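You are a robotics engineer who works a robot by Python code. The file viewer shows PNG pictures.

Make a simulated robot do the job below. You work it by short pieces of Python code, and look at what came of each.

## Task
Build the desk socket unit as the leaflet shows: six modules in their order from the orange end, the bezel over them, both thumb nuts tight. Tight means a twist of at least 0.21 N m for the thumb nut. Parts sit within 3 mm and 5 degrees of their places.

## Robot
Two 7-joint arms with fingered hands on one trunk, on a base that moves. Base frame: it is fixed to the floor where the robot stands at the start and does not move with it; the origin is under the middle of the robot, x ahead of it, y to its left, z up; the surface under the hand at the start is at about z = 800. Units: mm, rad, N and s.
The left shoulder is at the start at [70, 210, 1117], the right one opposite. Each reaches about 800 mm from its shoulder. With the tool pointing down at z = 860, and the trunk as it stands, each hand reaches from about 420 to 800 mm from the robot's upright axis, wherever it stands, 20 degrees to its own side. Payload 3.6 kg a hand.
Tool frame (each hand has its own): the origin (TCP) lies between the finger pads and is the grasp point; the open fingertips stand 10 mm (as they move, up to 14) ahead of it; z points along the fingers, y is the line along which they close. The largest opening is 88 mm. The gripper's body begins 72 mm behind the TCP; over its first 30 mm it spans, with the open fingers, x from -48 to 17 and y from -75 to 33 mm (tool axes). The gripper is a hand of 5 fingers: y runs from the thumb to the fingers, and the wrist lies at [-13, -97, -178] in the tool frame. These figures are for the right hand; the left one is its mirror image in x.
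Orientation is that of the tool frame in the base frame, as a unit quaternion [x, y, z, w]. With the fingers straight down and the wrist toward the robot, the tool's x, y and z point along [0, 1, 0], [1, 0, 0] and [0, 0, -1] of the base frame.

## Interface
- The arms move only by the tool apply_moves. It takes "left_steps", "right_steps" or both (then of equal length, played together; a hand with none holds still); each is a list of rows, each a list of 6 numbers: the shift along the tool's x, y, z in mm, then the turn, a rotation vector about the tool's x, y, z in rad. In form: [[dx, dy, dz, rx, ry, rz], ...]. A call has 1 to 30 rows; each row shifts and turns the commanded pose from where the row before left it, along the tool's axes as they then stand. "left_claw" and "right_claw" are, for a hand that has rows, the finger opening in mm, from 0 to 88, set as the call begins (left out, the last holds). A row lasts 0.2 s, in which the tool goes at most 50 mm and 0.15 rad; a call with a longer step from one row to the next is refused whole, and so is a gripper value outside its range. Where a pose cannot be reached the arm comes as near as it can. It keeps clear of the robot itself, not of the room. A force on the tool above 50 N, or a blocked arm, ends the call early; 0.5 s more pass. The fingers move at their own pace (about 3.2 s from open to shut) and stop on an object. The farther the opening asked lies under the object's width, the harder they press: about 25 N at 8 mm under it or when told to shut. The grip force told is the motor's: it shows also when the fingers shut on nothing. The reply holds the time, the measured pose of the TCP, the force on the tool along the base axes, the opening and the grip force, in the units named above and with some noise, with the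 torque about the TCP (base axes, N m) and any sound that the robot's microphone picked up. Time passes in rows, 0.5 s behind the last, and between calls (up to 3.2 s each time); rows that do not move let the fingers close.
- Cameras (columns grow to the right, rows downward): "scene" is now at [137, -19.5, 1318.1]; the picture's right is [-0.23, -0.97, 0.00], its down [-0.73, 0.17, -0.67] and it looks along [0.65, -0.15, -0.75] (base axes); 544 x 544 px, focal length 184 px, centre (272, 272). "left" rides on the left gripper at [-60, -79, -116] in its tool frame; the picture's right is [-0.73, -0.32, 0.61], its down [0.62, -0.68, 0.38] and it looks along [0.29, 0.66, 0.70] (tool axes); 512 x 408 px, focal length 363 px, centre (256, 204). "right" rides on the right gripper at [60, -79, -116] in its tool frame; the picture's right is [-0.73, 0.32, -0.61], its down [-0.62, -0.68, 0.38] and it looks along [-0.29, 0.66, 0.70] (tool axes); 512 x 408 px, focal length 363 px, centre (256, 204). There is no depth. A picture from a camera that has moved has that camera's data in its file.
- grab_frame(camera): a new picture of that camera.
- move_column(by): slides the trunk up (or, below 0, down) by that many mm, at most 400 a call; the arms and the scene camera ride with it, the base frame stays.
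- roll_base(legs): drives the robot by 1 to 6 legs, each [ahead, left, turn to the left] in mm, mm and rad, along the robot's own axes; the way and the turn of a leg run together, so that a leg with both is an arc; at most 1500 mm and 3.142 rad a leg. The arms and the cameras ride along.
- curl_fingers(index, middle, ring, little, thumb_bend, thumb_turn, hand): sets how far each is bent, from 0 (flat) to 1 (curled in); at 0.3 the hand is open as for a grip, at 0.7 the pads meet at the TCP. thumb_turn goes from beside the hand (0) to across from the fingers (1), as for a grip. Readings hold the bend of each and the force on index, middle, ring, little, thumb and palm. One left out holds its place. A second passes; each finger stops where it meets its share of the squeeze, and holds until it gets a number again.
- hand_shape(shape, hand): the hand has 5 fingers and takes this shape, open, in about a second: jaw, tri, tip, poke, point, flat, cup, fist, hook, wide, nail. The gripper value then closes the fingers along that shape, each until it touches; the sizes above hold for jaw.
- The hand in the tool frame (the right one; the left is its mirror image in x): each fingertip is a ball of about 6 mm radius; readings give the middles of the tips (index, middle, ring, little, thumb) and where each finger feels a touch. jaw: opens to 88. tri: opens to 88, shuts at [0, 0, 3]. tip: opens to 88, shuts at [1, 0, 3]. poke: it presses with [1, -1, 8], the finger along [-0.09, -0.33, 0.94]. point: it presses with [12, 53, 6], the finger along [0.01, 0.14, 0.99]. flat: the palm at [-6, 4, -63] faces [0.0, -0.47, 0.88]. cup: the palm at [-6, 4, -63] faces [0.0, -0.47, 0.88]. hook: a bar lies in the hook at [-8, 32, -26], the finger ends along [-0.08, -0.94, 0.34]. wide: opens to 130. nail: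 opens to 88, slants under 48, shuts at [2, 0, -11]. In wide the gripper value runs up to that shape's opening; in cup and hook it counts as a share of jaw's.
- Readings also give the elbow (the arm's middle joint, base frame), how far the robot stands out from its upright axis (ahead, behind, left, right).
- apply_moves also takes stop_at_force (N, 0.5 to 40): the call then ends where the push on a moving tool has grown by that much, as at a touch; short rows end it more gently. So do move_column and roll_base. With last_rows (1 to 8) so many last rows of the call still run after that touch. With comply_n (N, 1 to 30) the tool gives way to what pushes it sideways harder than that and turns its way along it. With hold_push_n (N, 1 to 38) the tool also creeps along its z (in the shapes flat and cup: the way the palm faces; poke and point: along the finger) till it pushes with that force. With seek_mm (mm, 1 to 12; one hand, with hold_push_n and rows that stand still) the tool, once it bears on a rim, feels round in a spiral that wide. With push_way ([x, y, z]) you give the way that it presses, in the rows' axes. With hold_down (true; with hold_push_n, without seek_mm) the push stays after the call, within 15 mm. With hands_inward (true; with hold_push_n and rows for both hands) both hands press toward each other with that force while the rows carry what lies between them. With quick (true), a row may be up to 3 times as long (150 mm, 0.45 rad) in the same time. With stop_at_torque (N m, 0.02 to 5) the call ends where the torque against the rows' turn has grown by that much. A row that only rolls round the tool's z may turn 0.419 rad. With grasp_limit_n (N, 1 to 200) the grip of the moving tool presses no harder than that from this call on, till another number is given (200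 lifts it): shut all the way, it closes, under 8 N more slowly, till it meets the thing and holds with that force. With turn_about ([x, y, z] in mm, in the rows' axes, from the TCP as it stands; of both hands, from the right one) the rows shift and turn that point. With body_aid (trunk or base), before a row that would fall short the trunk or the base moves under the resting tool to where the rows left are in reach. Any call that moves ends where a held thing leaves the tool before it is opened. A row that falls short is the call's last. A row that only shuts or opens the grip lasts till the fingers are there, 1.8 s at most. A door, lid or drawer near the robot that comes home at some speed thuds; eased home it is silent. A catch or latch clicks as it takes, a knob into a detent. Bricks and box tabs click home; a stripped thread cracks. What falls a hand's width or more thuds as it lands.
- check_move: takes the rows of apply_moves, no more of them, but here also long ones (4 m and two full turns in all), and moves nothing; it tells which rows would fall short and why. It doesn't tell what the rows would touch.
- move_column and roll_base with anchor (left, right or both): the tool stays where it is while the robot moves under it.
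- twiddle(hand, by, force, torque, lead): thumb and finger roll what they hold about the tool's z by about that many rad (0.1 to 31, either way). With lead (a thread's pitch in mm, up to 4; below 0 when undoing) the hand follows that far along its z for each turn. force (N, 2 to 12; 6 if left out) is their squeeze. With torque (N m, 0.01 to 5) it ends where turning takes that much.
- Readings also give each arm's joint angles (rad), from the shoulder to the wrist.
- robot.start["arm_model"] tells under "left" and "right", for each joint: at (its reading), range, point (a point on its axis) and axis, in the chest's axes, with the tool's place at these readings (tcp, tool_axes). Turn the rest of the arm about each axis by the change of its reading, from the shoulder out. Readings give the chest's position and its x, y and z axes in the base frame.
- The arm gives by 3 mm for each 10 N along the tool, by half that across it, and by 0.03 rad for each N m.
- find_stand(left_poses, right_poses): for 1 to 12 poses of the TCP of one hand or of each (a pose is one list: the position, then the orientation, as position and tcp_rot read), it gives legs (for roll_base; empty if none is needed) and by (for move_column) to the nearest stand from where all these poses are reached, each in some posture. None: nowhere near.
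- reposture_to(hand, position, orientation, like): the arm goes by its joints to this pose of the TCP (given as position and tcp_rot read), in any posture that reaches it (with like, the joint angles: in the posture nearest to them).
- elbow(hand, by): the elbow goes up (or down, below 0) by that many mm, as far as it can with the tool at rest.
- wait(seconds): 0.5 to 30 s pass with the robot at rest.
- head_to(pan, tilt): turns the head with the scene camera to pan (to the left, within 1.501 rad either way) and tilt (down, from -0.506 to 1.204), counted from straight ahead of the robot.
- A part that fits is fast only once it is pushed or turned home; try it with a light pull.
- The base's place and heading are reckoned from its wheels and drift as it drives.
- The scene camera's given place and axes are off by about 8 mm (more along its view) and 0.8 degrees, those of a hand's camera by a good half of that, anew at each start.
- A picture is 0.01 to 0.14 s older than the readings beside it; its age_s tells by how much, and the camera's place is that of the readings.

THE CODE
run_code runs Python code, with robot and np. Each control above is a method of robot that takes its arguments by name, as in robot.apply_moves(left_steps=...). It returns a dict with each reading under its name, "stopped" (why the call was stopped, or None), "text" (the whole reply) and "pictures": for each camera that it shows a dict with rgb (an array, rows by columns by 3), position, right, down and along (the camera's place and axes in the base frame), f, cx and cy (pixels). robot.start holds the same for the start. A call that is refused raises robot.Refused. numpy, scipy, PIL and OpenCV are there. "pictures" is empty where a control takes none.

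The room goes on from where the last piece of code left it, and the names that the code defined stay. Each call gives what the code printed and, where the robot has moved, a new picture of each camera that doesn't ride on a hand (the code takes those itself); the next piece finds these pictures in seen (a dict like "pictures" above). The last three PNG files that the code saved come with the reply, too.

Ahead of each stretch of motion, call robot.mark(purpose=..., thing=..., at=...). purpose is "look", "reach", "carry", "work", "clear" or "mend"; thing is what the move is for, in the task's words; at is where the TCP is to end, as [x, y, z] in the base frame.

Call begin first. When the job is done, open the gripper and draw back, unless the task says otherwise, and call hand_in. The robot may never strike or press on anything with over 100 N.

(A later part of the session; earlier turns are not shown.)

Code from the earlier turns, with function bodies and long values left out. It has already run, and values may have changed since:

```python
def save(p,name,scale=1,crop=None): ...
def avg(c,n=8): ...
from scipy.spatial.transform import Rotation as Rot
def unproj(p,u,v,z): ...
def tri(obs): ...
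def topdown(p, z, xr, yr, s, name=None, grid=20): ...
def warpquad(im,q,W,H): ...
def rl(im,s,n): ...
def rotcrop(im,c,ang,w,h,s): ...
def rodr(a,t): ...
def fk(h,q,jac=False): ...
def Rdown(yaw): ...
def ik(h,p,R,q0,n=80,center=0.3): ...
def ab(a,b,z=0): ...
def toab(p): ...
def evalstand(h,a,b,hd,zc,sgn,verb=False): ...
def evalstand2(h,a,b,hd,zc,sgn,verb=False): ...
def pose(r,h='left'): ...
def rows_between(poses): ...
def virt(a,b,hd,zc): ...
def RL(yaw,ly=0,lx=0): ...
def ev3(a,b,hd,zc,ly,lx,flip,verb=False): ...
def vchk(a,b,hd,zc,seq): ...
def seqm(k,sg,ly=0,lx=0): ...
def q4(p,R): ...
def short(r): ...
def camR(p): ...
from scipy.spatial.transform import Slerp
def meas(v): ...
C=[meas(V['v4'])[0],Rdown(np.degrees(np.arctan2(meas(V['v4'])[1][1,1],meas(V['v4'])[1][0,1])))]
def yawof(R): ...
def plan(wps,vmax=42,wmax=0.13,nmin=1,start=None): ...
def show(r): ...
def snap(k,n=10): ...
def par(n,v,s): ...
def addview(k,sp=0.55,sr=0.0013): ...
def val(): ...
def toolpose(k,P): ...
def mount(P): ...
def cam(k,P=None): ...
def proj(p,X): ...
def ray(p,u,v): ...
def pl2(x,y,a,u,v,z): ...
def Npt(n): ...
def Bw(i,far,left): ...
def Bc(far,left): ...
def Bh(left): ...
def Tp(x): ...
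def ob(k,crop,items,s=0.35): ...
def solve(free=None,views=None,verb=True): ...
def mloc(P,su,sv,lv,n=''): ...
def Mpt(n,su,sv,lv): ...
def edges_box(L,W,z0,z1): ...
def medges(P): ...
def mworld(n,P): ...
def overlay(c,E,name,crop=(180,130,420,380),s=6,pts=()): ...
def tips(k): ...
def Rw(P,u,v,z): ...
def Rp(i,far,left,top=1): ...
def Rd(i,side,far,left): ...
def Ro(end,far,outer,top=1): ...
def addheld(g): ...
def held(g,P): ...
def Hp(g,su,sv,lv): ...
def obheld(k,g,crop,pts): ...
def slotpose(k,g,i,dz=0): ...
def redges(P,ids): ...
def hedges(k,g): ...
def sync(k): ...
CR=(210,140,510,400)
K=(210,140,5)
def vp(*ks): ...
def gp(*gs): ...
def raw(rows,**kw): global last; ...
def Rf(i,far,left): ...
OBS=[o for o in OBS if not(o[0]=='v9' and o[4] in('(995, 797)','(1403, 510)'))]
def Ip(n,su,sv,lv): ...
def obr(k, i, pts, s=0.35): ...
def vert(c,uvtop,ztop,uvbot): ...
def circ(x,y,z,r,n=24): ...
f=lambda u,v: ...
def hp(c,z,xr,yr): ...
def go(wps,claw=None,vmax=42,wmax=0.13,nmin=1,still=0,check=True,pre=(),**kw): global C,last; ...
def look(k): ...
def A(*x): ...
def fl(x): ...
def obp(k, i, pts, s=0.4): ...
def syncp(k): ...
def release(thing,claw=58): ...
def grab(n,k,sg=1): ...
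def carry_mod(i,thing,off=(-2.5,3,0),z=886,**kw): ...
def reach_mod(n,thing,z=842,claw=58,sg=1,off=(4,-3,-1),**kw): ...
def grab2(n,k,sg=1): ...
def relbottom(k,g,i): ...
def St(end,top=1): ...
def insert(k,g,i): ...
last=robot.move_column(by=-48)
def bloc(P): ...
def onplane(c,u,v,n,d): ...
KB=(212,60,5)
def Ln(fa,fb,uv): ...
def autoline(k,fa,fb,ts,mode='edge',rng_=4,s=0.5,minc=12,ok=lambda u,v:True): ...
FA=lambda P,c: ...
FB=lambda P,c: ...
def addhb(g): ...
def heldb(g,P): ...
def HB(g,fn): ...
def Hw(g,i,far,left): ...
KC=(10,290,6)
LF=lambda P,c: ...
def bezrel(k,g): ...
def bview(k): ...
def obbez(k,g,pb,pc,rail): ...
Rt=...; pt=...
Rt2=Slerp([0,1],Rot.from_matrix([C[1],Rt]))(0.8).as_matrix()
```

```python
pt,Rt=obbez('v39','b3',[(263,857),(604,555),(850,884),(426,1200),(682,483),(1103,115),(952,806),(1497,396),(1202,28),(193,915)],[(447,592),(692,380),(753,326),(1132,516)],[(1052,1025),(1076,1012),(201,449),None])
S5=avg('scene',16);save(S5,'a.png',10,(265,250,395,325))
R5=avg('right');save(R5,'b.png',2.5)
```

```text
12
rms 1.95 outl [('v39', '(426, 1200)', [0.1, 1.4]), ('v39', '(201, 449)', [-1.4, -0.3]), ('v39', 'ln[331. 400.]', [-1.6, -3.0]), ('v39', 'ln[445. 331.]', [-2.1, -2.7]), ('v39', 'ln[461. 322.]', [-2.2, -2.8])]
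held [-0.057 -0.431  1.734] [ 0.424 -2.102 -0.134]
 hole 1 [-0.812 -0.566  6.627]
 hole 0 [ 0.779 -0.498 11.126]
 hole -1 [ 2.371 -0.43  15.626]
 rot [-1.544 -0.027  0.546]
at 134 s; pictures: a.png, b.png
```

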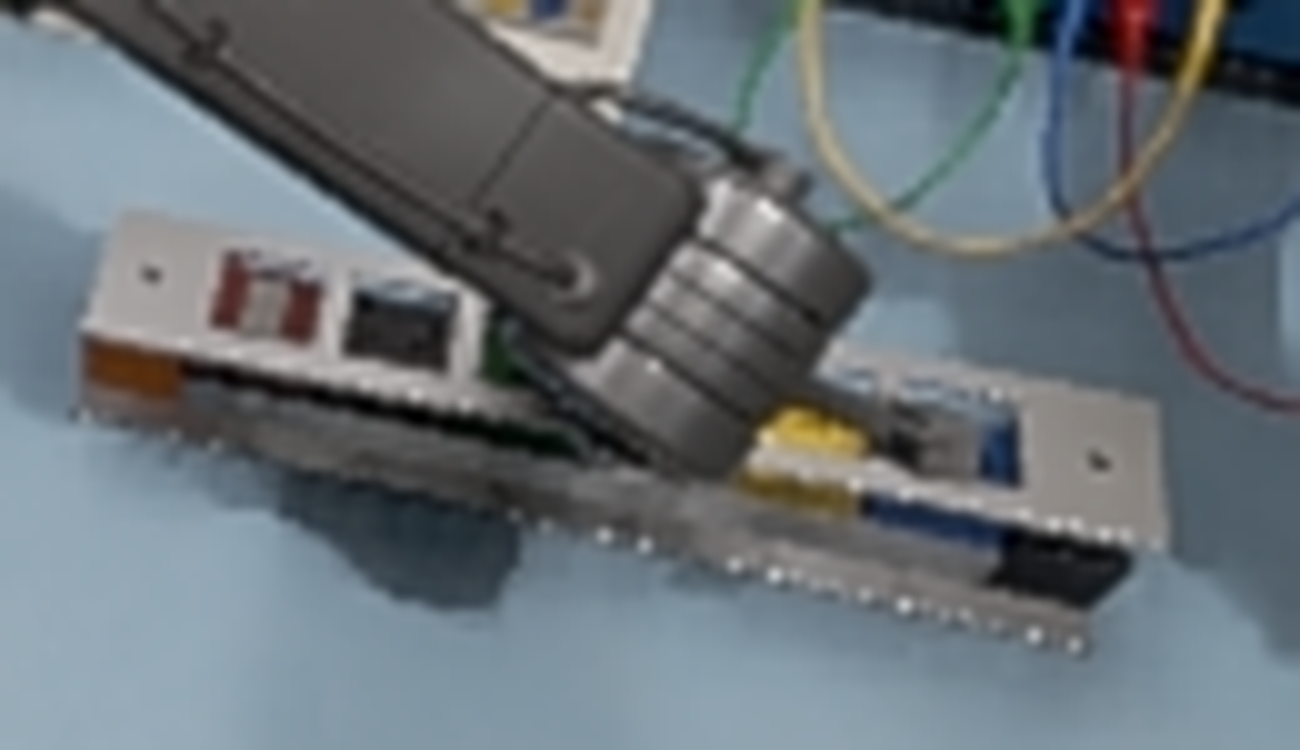

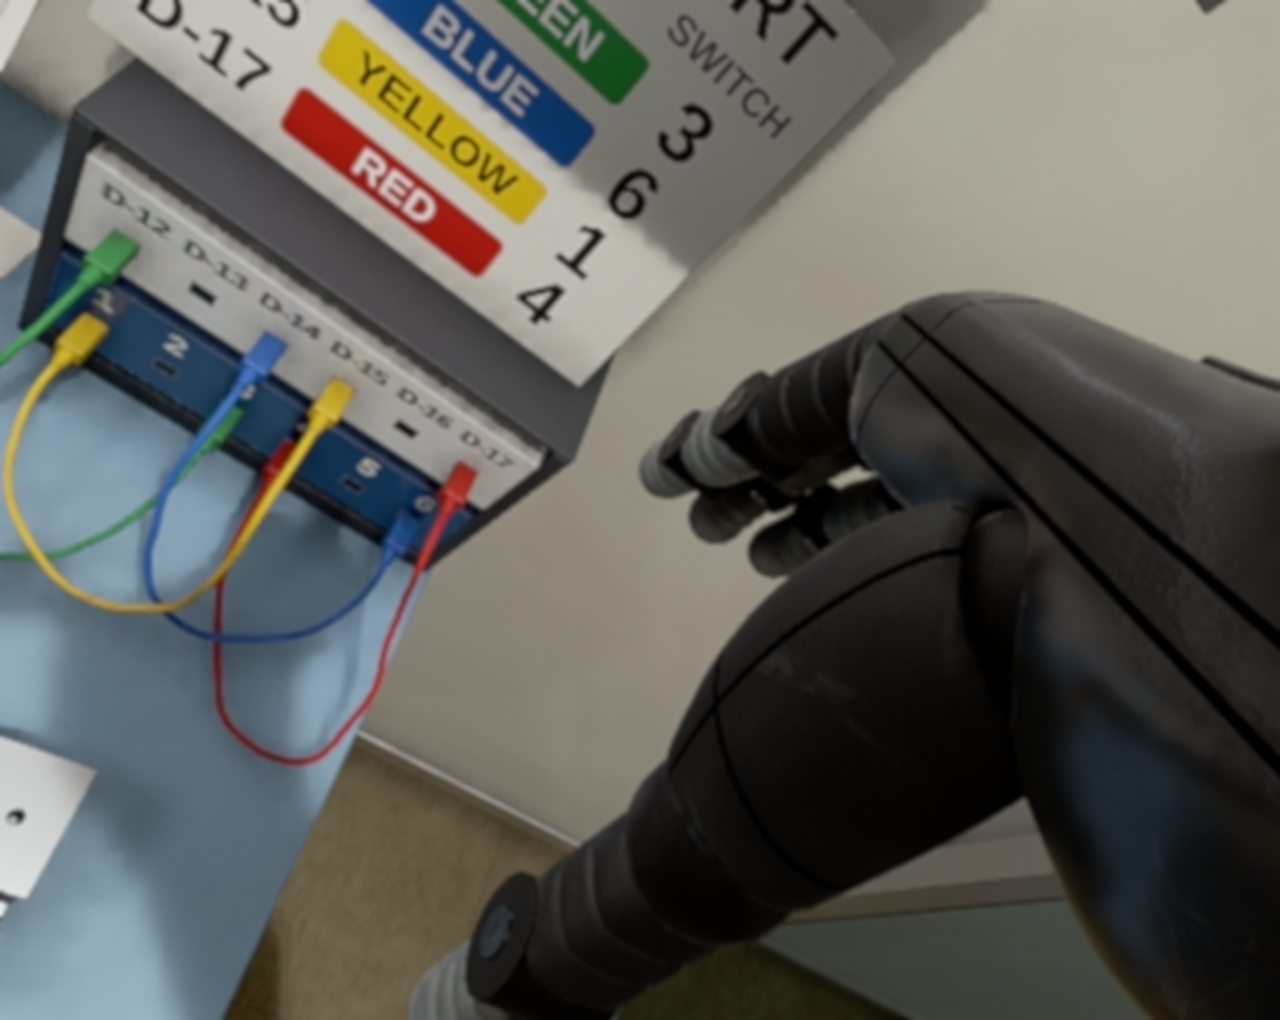

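```python
def reline(k,g):
    global OBS
    OBS=[o for o in OBS if not(o[0]==k and o[4].startswith('ln'))]
    solve(vp(k)+gp(g),[k],verb=False)
    print(autoline(k,FA,FB,np.linspace(0,1,49),rng_=2.2))
    solve(vp(k)+gp(g),[k],verb=False);return bezrel(k,g)
pt,Rt=reline('v39','b3')
P=val();c=cam('v39')
overlay(c,[np.array([Rw(P,-P['fe'],30,P['fz']),Rw(P,-P['fe'],-90,P['fz'])])],'a.png',(300,270,512,408),7)
R5=avg('right',20);save(R5,'b.png',20,(0,305,45,350))
```

```text
rms 1.21 outl [('v39', '(426, 1200)', [0.1, 1.4])]
12
rms 1.12 outl [('v39', '(426, 1200)', [0.1, 1.4]), ('v39', '(201, 449)', [-1.4, -0.3])]
held [-0.057 -0.431  1.734] [ 0.424 -2.102 -0.134]
 hole 1 [-0.949 -0.58   6.936]
 hole 0 [ 0.539 -0.513 11.435]
 hole -1 [ 2.027 -0.446 15.933]
 rot [-1.543  0.004  0.51 ]
at 134 s; pictures: a.png, b.png
```

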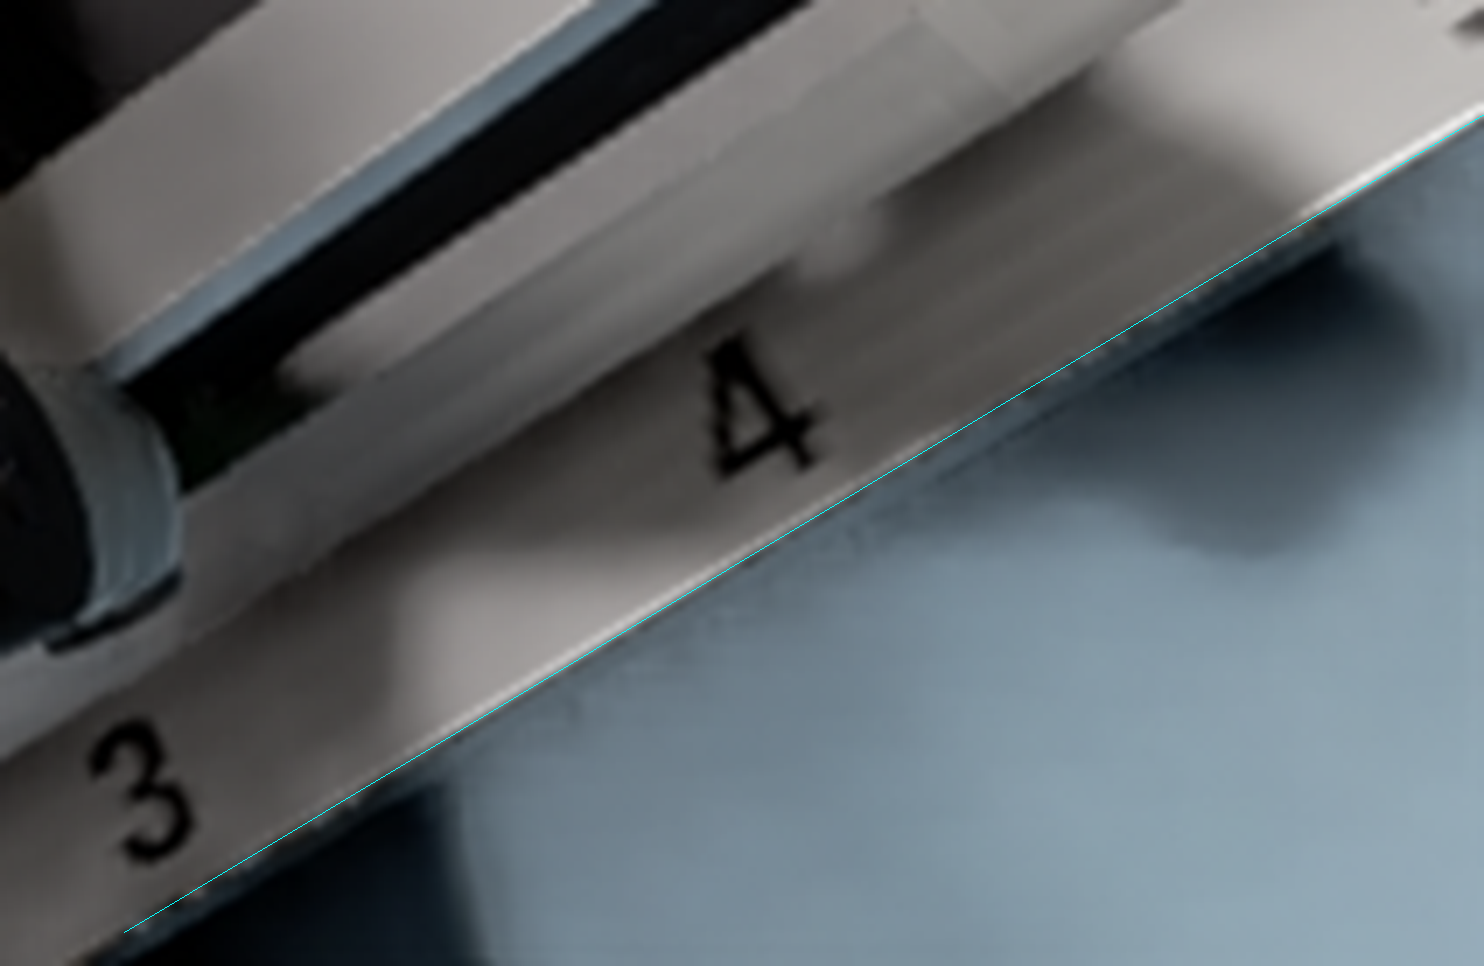

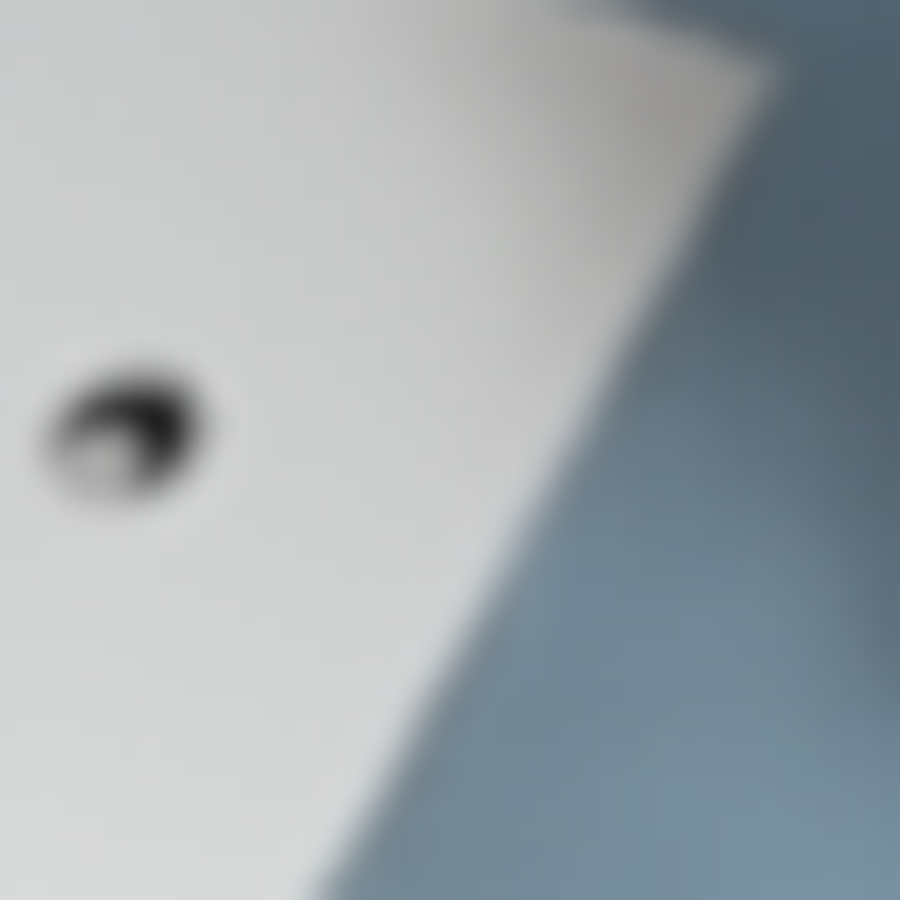

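```python
Rr=rodr([0,0,1],np.radians(P['ra']))
go([(C[0]+Rr@A(-1.1,0.4,-0.5),rodr([0,0,1],np.radians(-0.5))@C[1])],nmin=2)
look('v40');bview('v40');R6=avg('right',20);save(R6,'a.png',20,(0,305,45,350))
```

```text
2 rows t 134.8 stop None p [ 524.  -344.6  860.2] yaw -19.13 z [ 0.009  0.009 -1.   ] dev [-0.18   0.266 -0.212] F [-0.6, 0.6, -1.0] T [0.01, -0.01, -0.05] gap 49.1 grip 16.3 ff [7.8, 7.2, 0.0, 0.1, 15.0, 0.1]
    {'left_touch': [[-7.5, 29.0, 4.0], [7.0, 28.8, 4.2], None, None, [-2.2, -29.9, 2.7]], "left joints allow a turn about the tool's z of": [1.222, -1.396]}
v40 meas-C [0.919 0.392 0.072] [ 6.383 -6.087  3.035]
at 135 s; pictures: scene, b.png, c.png, a.png
```

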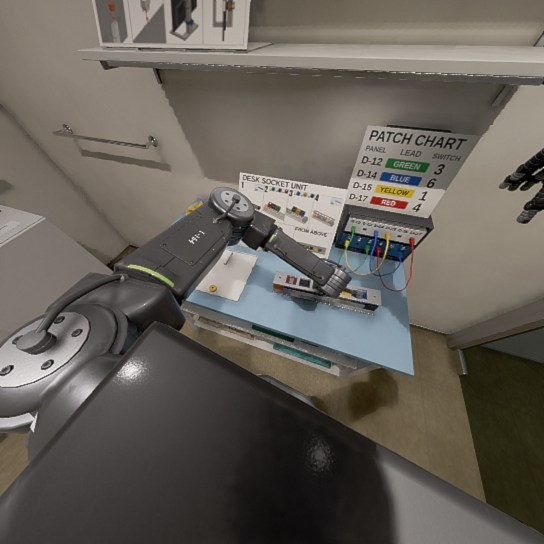

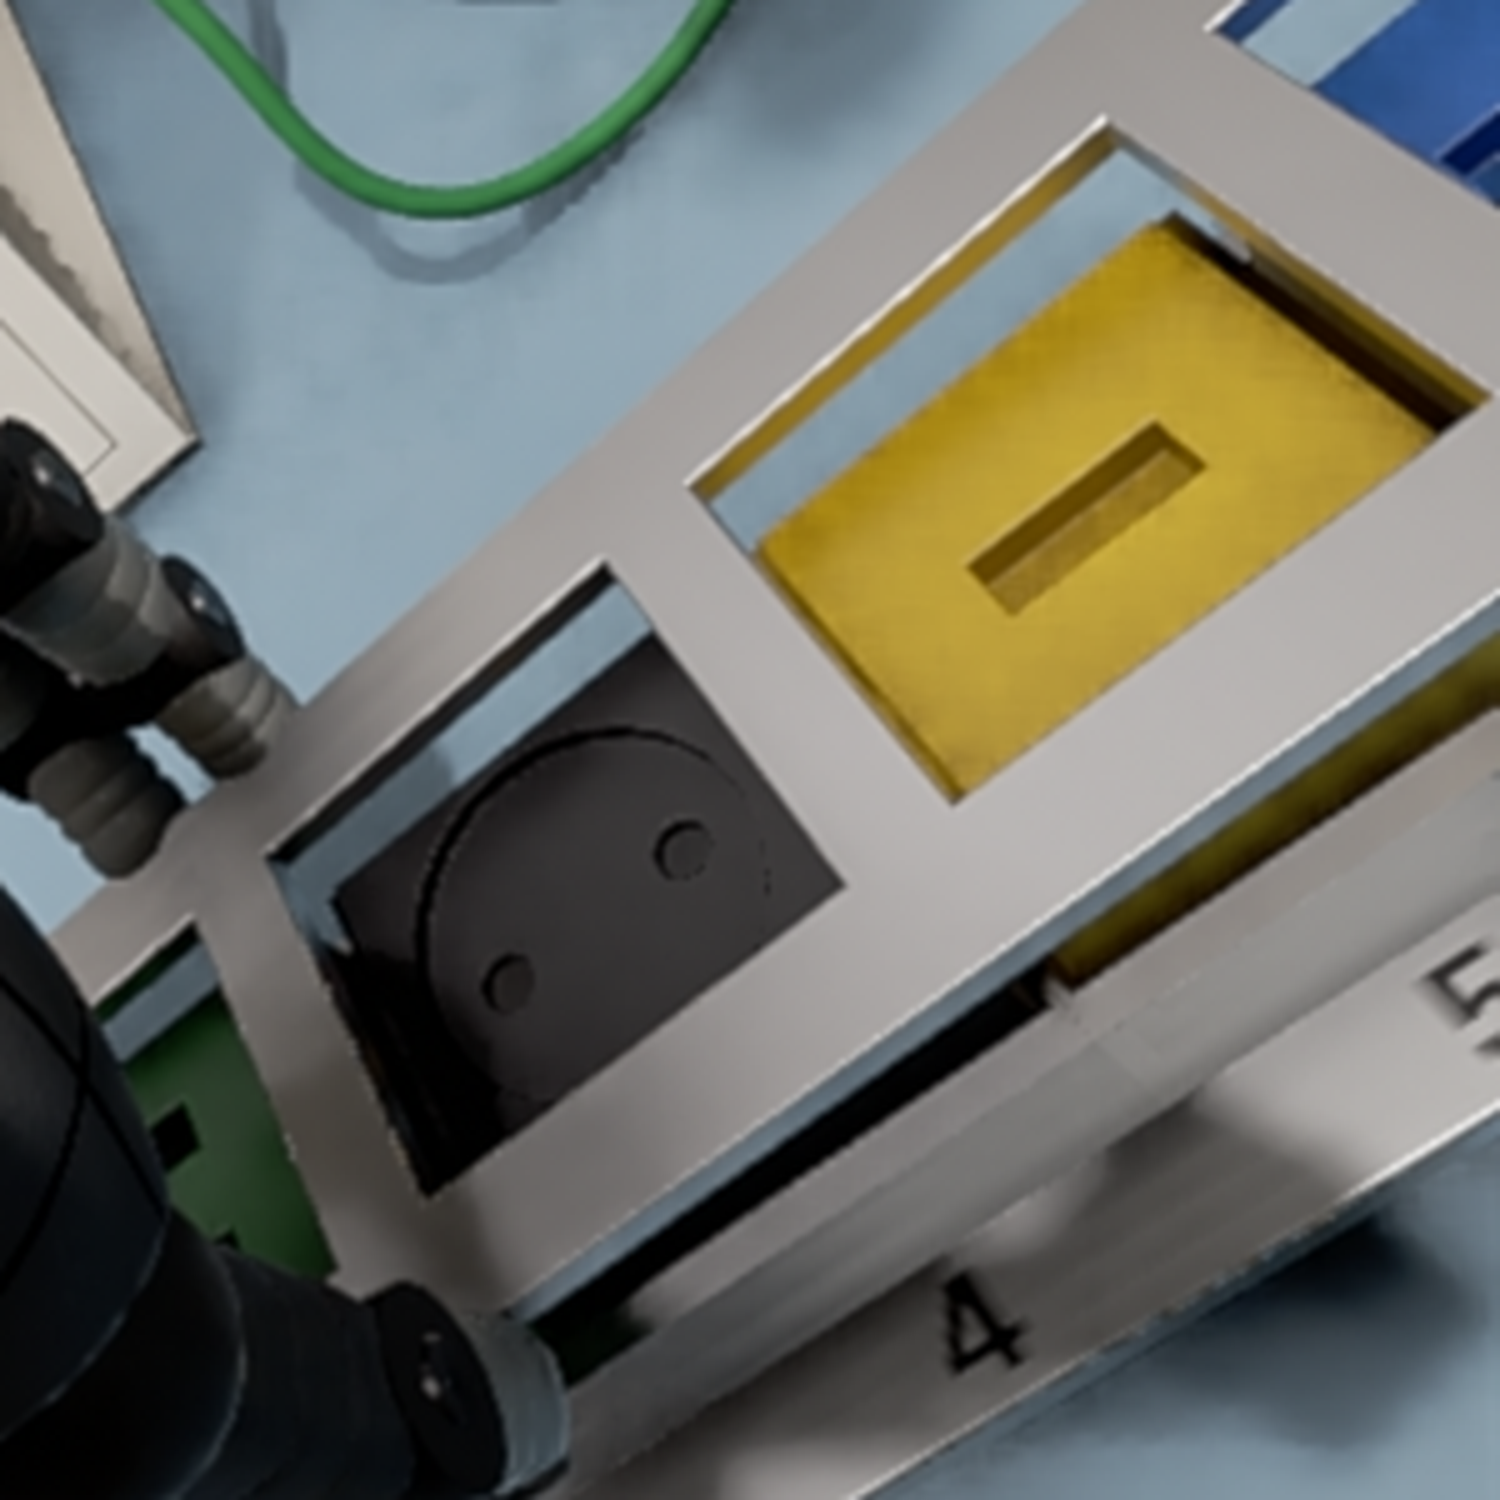

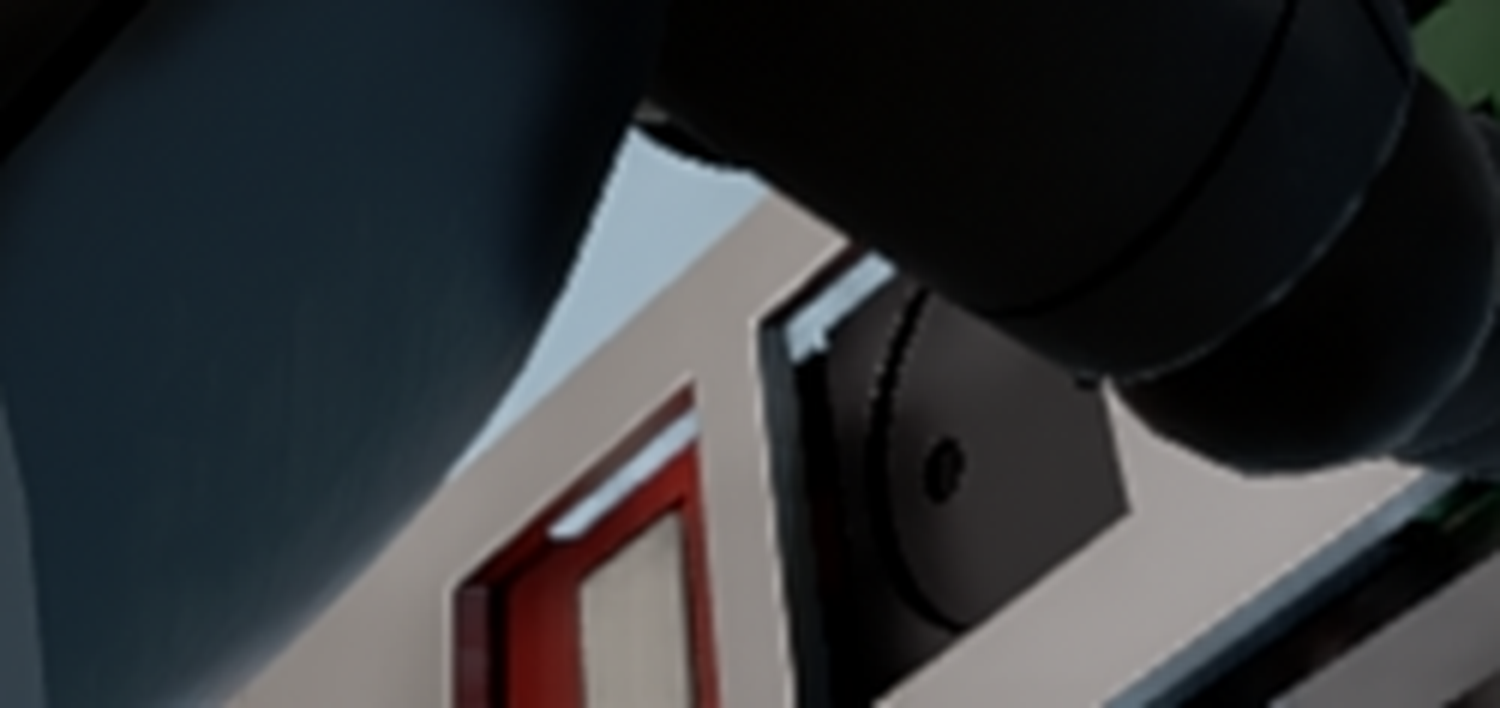

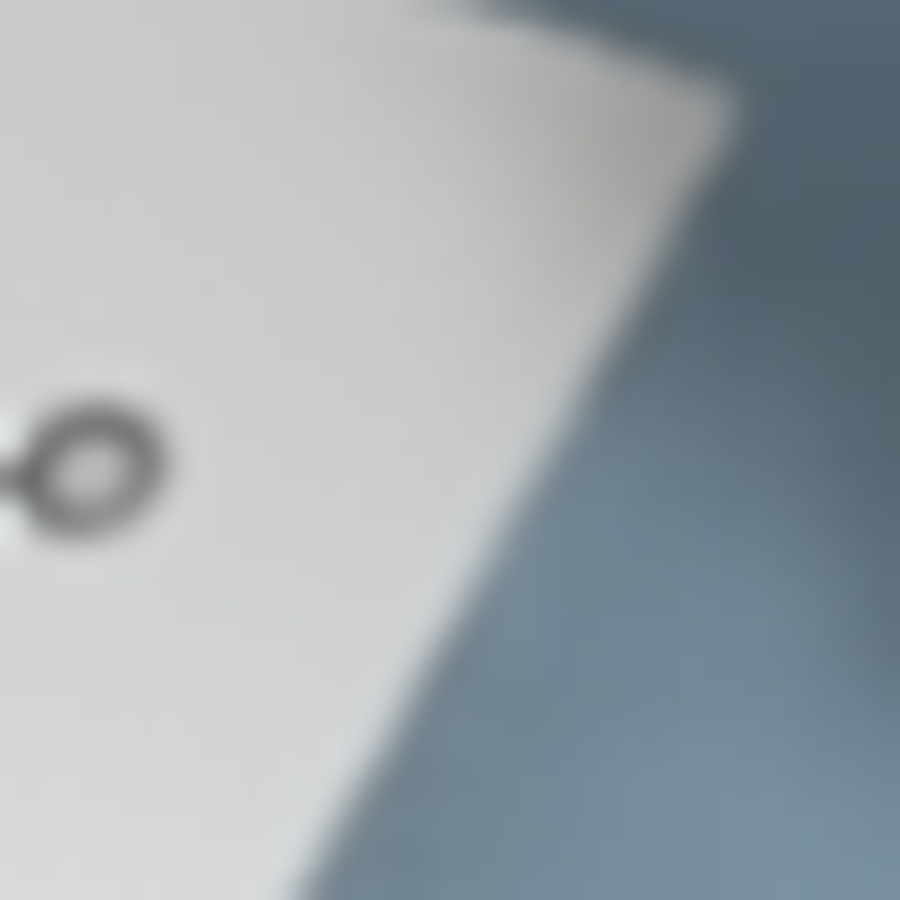

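```python
obbez('v40','b4',[(263,857),(605,556),(850,886),(426,1202),(683,485),(1105,116),(953,808),(1498,397),(1203,29),(193,915)],[(448,590),(694,378),(755,323),(1133,514)],[(1046,1003),(1071,990),(196,439),None])
pt,Rt=reline('v40','b4')
print(Rr.T@(R6['position']-Rw(P,0,-167,864)))
```

```text
11
rms 1.17 outl [('v40', '(426, 1202)', [0.1, 1.2])]
held [-0.028 -0.422  1.823] [ 0.417 -2.148 -0.031]
 hole 1 [-0.958  0.149  6.434]
 hole 0 [-0.47   0.204 10.664]
 hole -1 [ 0.018  0.258 14.894]
 rot [-1.451  0.027  0.167]
rms 1.18 outl [('v40', '(426, 1202)', [0.1, 1.2]), ('v40', '(196, 439)', [-1.3, 0.5])]
11
rms 0.98 outl [('v40', '(426, 1202)', [0.1, 1.2]), ('v40', '(196, 439)', [-1.3, 0.4])]
held [-0.028 -0.422  1.823] [ 0.417 -2.148 -0.031]
 hole 1 [-0.865  0.126  6.61 ]
 hole 0 [-0.573  0.179 10.824]
 hole -1 [-0.281  0.232 15.038]
 rot [-1.446  0.046  0.1  ]
[-81.553  19.999 504.5  ]
at 135 s; pictures: none, as the robot has not moved
```

```python
sync('v40')
go([(pt+[0,0,6],Rt),(pt+[0,0,-2],Rt)],vmax=2,stop_at_force=6)
print(last['left_position'][2]-pt[2])
look('v41');bview('v41');R6=avg('right',20);save(R6,'a.png',12,(0,285,75,375))
```

```text
9 rows t 137.0 stop None p [ 525.1 -347.1  849.1] yaw -18.97 z [ 0.013  0.026 -1.   ] dev [-0.17  -2.049  1.55 ] F [-1.4, 0.4, 2.9] T [0.03, -0.03, 0.03] gap 49.3 grip 16.5 ff [7.3, 7.2, 0.1, 0.1, 15.5, 0.1]
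    {'left_touch': [[-6.8, 27.8, 3.7], [6.8, 28.1, 2.6], None, None, [-0.6, -29.5, 2.5]], "left joints allow a turn about the tool's z of": [1.222, -1.222]}
-0.4496007664457693
v41 meas-C [ 0.163 -0.856  1.375] [-6.497  3.581  0.894]
at 137 s; pictures: scene, b.png, c.png, a.png
```

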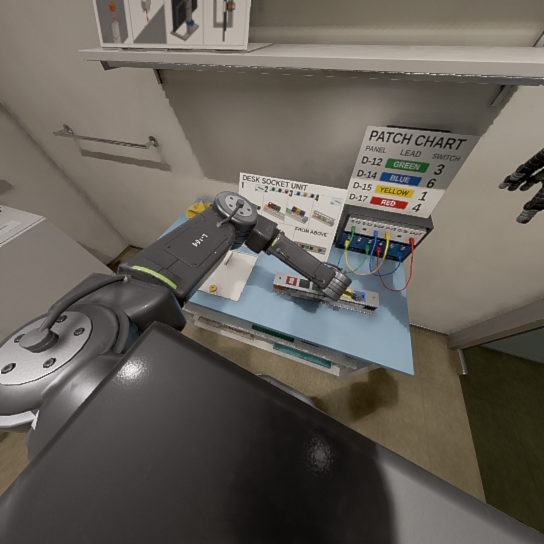

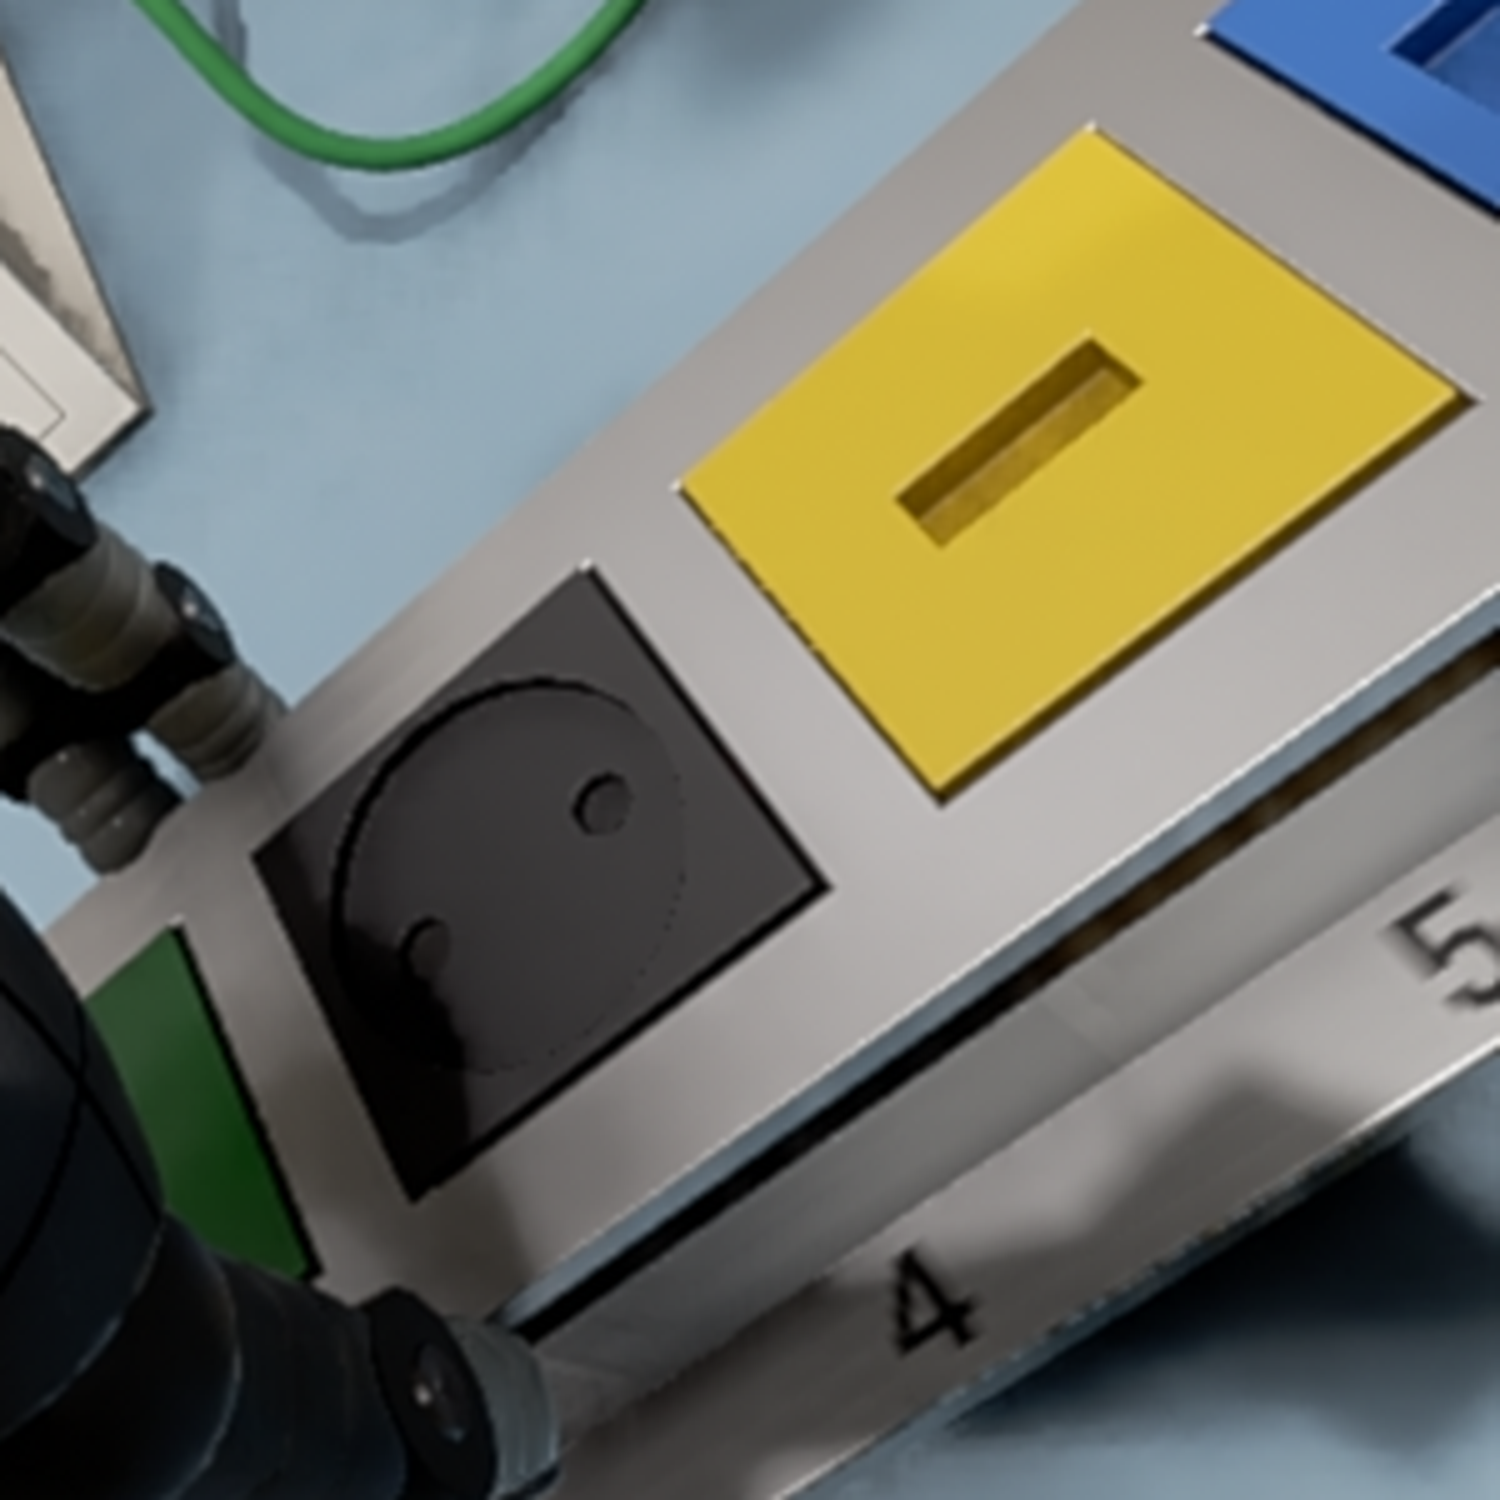

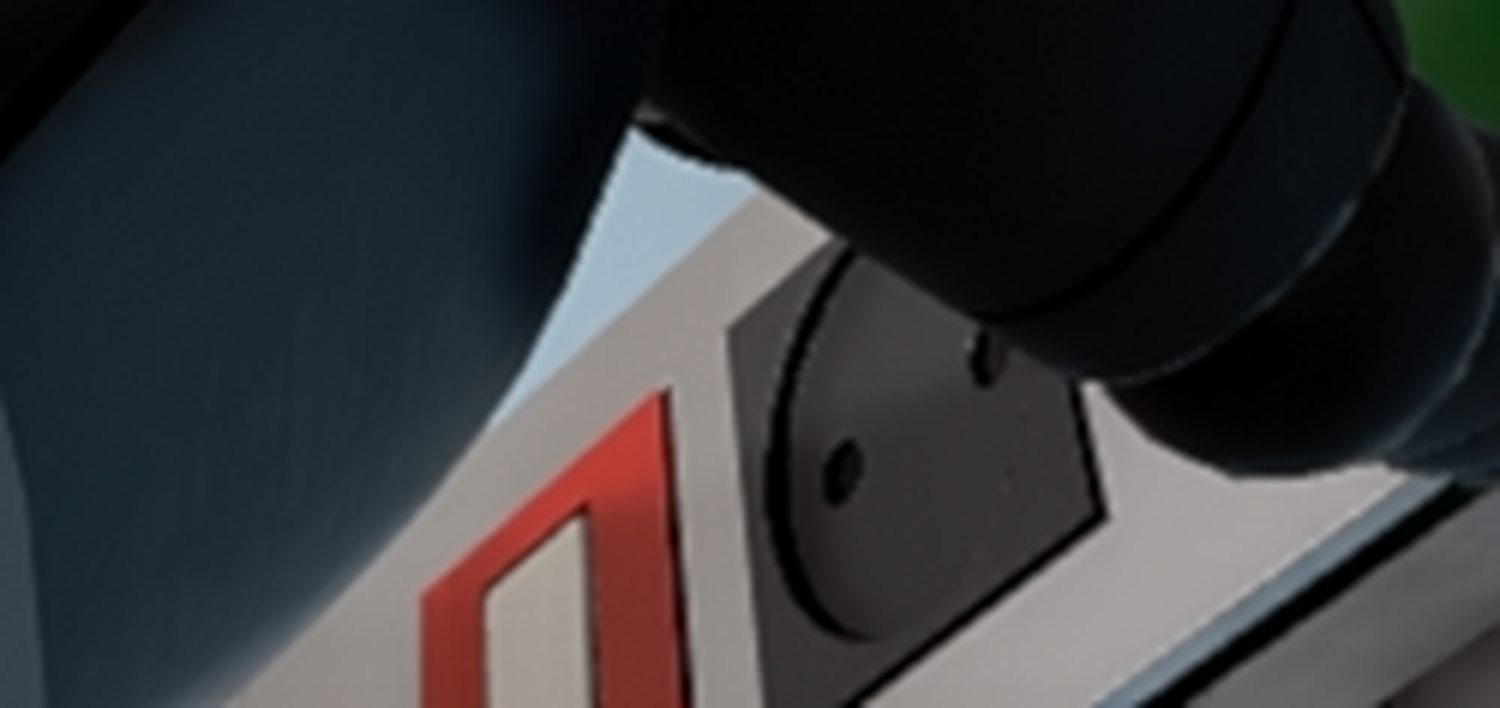

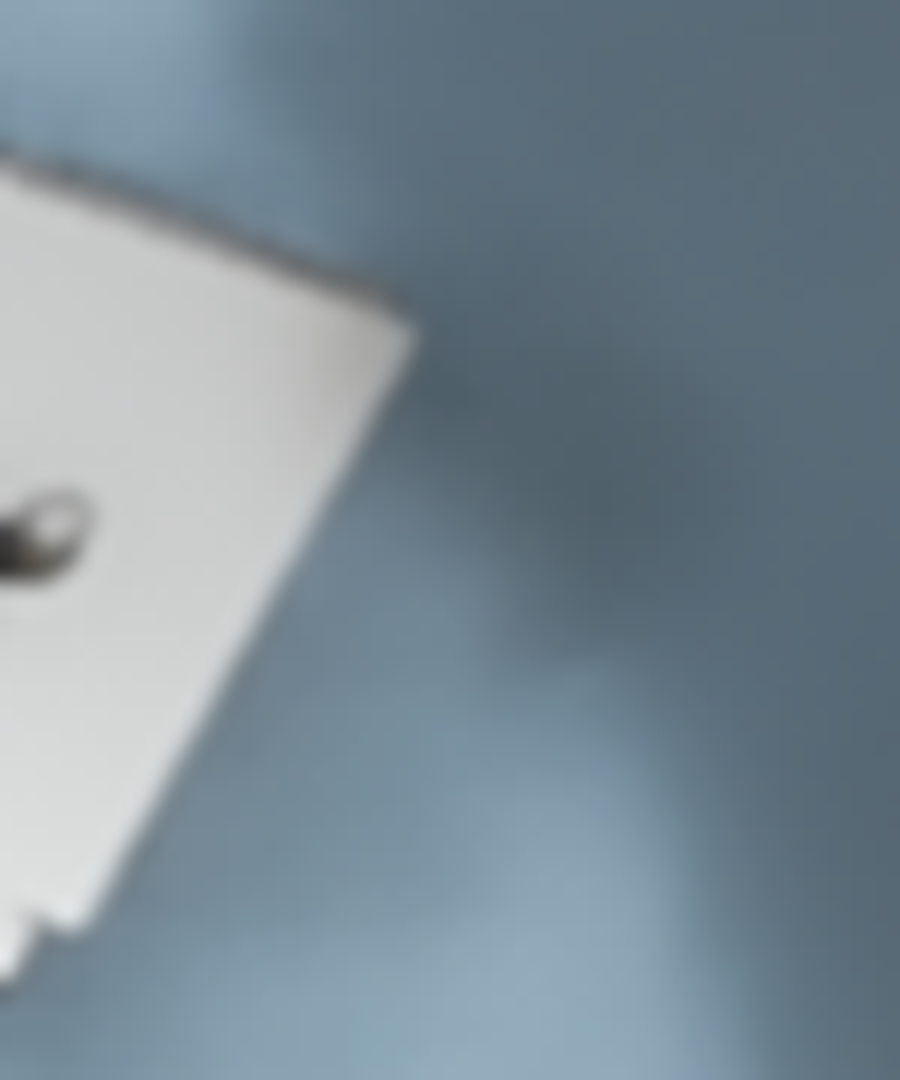

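```python
P=val()
n1=A(P['n1x'],P['n1y'],P['zn'])
for u,v in[(708,425),(662,570),(535,713),(392,777),(592,212),(440,213)]:
    d=unproj(cam('v7'),260+u/12,125+v/12,P['zn'])-n1;print(np.linalg.norm(d).round(1),(np.degrees(np.arctan2(d[1],d[0]))%30).round(1),end=' | ')
n2=unproj(cam('v8'),180+92/6,130+1333/6,P['zn']);print(n2,unproj(cam('v5'),205+470/6,180+1205/6,P['zn']))
par('n2x',n2[0],5);par('n2y',n2[1],5)
robot.mark(purpose='clear',thing='bezel',at=fl(C[0]+[0,0,40]))
go([(C[0]+[0,0,1.8],C[1])],claw=70,still=2)
p=C[0]*[1,1,0];d=(n2*[1,1,0]-p)/np.linalg.norm(n2*[1,1,0]-p)
robot.mark(purpose='reach',thing='thumb nut',at=fl(n2))
go([(p+[0,0,868],Rdown(-19)),(p+d*35+[0,0,890],Rdown(-19)),(n2*[1,1,0]-d*40+[0,0,885],Rdown(-19)),(n2*[1,1,0]+[0,0,856],Rdown(-19))])
last=robot.hand_shape(shape='tip',hand='left');show(last);print(last['left_fingertips'],last['left_bend'])
look('v42');overlay(cam('v42'),circ(*n2,14),'a.png',CR,5,pts=tips('v42'))
```

```text
14.1 16.8 | 14.3 19.3 | 14.4 17.3 | 14.4 18.5 | 14.0 17.6 | 14.3 22.4 | [573.722  73.069 818.368] [573.69   74.49  818.368]
3 rows t 138.2 stop None p [ 525.  -345.7  847.8] yaw -18.97 z [ 0.013  0.026 -1.   ] dev [-0.27  -0.649 -1.55 ] F [0.2, 0.4, 1.0] T [-0.02, -0.01, 0.0] gap 72.8 grip 0.1 ff [0.0, 0.0, 0.1, 0.0, 0.0, 0.0]
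    {'left_mean force': [-0.21, -0.15, 0.63], 'right_mean force': [0.18, 0.04, 0.05], "left joints allow a turn about the tool's z of": [1.222, -1.396]}
13 rows t 142.0 stop None p [575.   73.3 853.6] yaw -19.12 z [-0.004 -0.005 -1.   ] dev [ 1.278  0.231 -2.4  ] F [0.2, 0.1, 0.2] T [0.0, 0.04, -0.02] gap 71.6 grip 0.1 ff [0.0, 0.0, 0.1, 0.0, 0.1, 0.1]
    {"left joints allow a turn about the tool's z of": [0.349, -1.396]}
t 142.9 stop None p [575.1  73.  853.7] yaw -19.12 z [-0.004 -0.005 -1.   ] dev [ 1.378 -0.069 -2.3  ] F [-0.2, 0.1, -0.3] T [0.0, -0.04, 0.01] gap 77.9 grip 0.0 ff [0.0, 0.1, 0.0, 0.0, 0.1, 0.0]
[[-0.2, 49.7, 1.9], [8.3, -2.5, -35.9], [20.3, -4.7, -46.4], [30.9, -7.4, -51.3], [0.6, -50.1, 1.0]] [0.31, 0.9, 0.95, 0.96, 0.33, 0.97]
v42 meas-C [ 1.719  0.164 -2.864] [-5.229  3.89  -0.574]
at 143 s; pictures: scene, a.png
```

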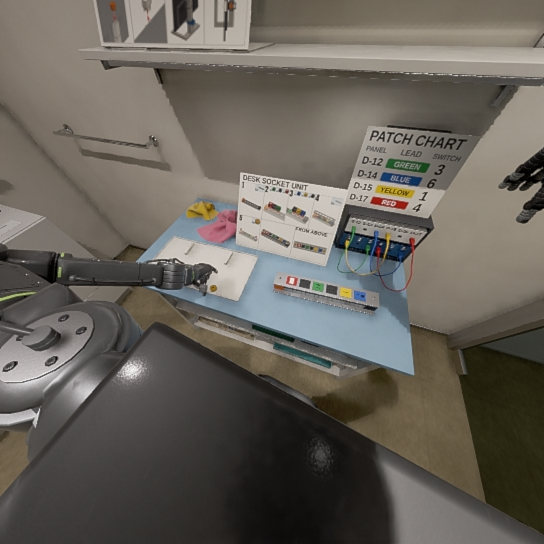

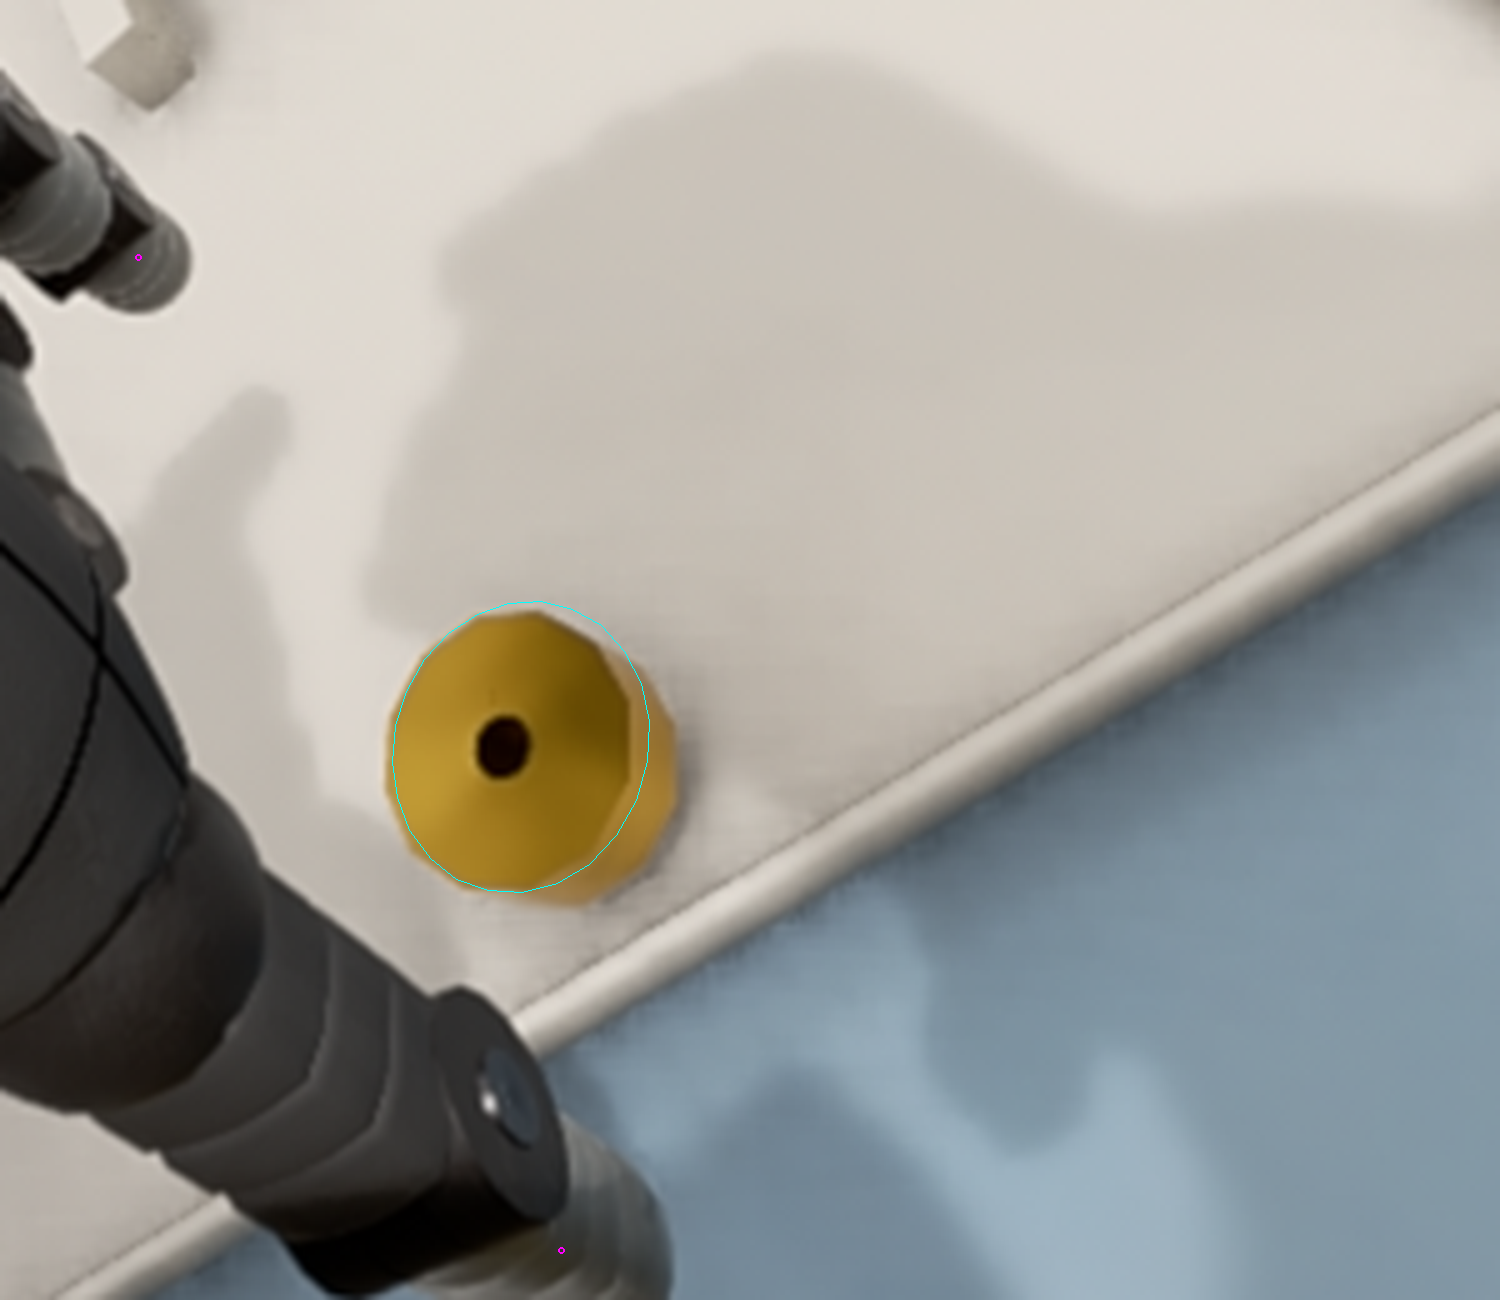

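```python
ob('v42',K,[(Npt('n2'),503,747)]);ob('v5',(205,180,6),[(Npt('n2'),470,1205)],0.8)
solve(['n2x','n2y']+vp('v42'),['v42','v5'])
P=val();c=cam('v42');n2=A(P['n2x'],P['n2y'],P['zn']);f=lambda u,v:(210+u/5,140+v/5)
for u,v in[(537,609),(596,640),(629,699),(630,770),(600,836),(541,880),(478,617)]:
    d=unproj(c,*f(u,v),P['zn'])-n2;print(np.linalg.norm(d).round(1),(np.degrees(np.arctan2(d[1],d[0]))%30).round(1),end=' | ')
a=unproj(c,*f(560,990),810.5);b=unproj(c,*f(1000,718),810.5);t=(b-a)/np.linalg.norm(b-a);print(np.cross(t,n2-a)[2])
for y in[-50,-60,-70,-80]:
    print(y,short(robot.check_move(left_steps=rows_between([C,(n2,Rdown(y)),(n2+[0,0,60],Rdown(y)),(Rw(P,0,167,895),Rdown(-10)),(Rw(P,0,167,860),Rdown(-10))]))))
print(last['left_joint angles'])
```

```text
rms 0.97 outl [('v5', '(745, 202)', [-0.0, -1.3])]
n2x=574.14±0.50 n2y=74.24±0.50
13.8 26.2 | 13.8 25.0 | 13.8 26.1 | 13.6 28.3 | 13.5 0.3 | 13.2 29.5 | 13.7 24.2 | 19.63488958787366
-50 OK
-60 OK
-70 OK
-80 OK
[1.368, 1.672, -2.187, 2.152, 0.192, -0.618, 1.491]
at 145 s; pictures: scene
```

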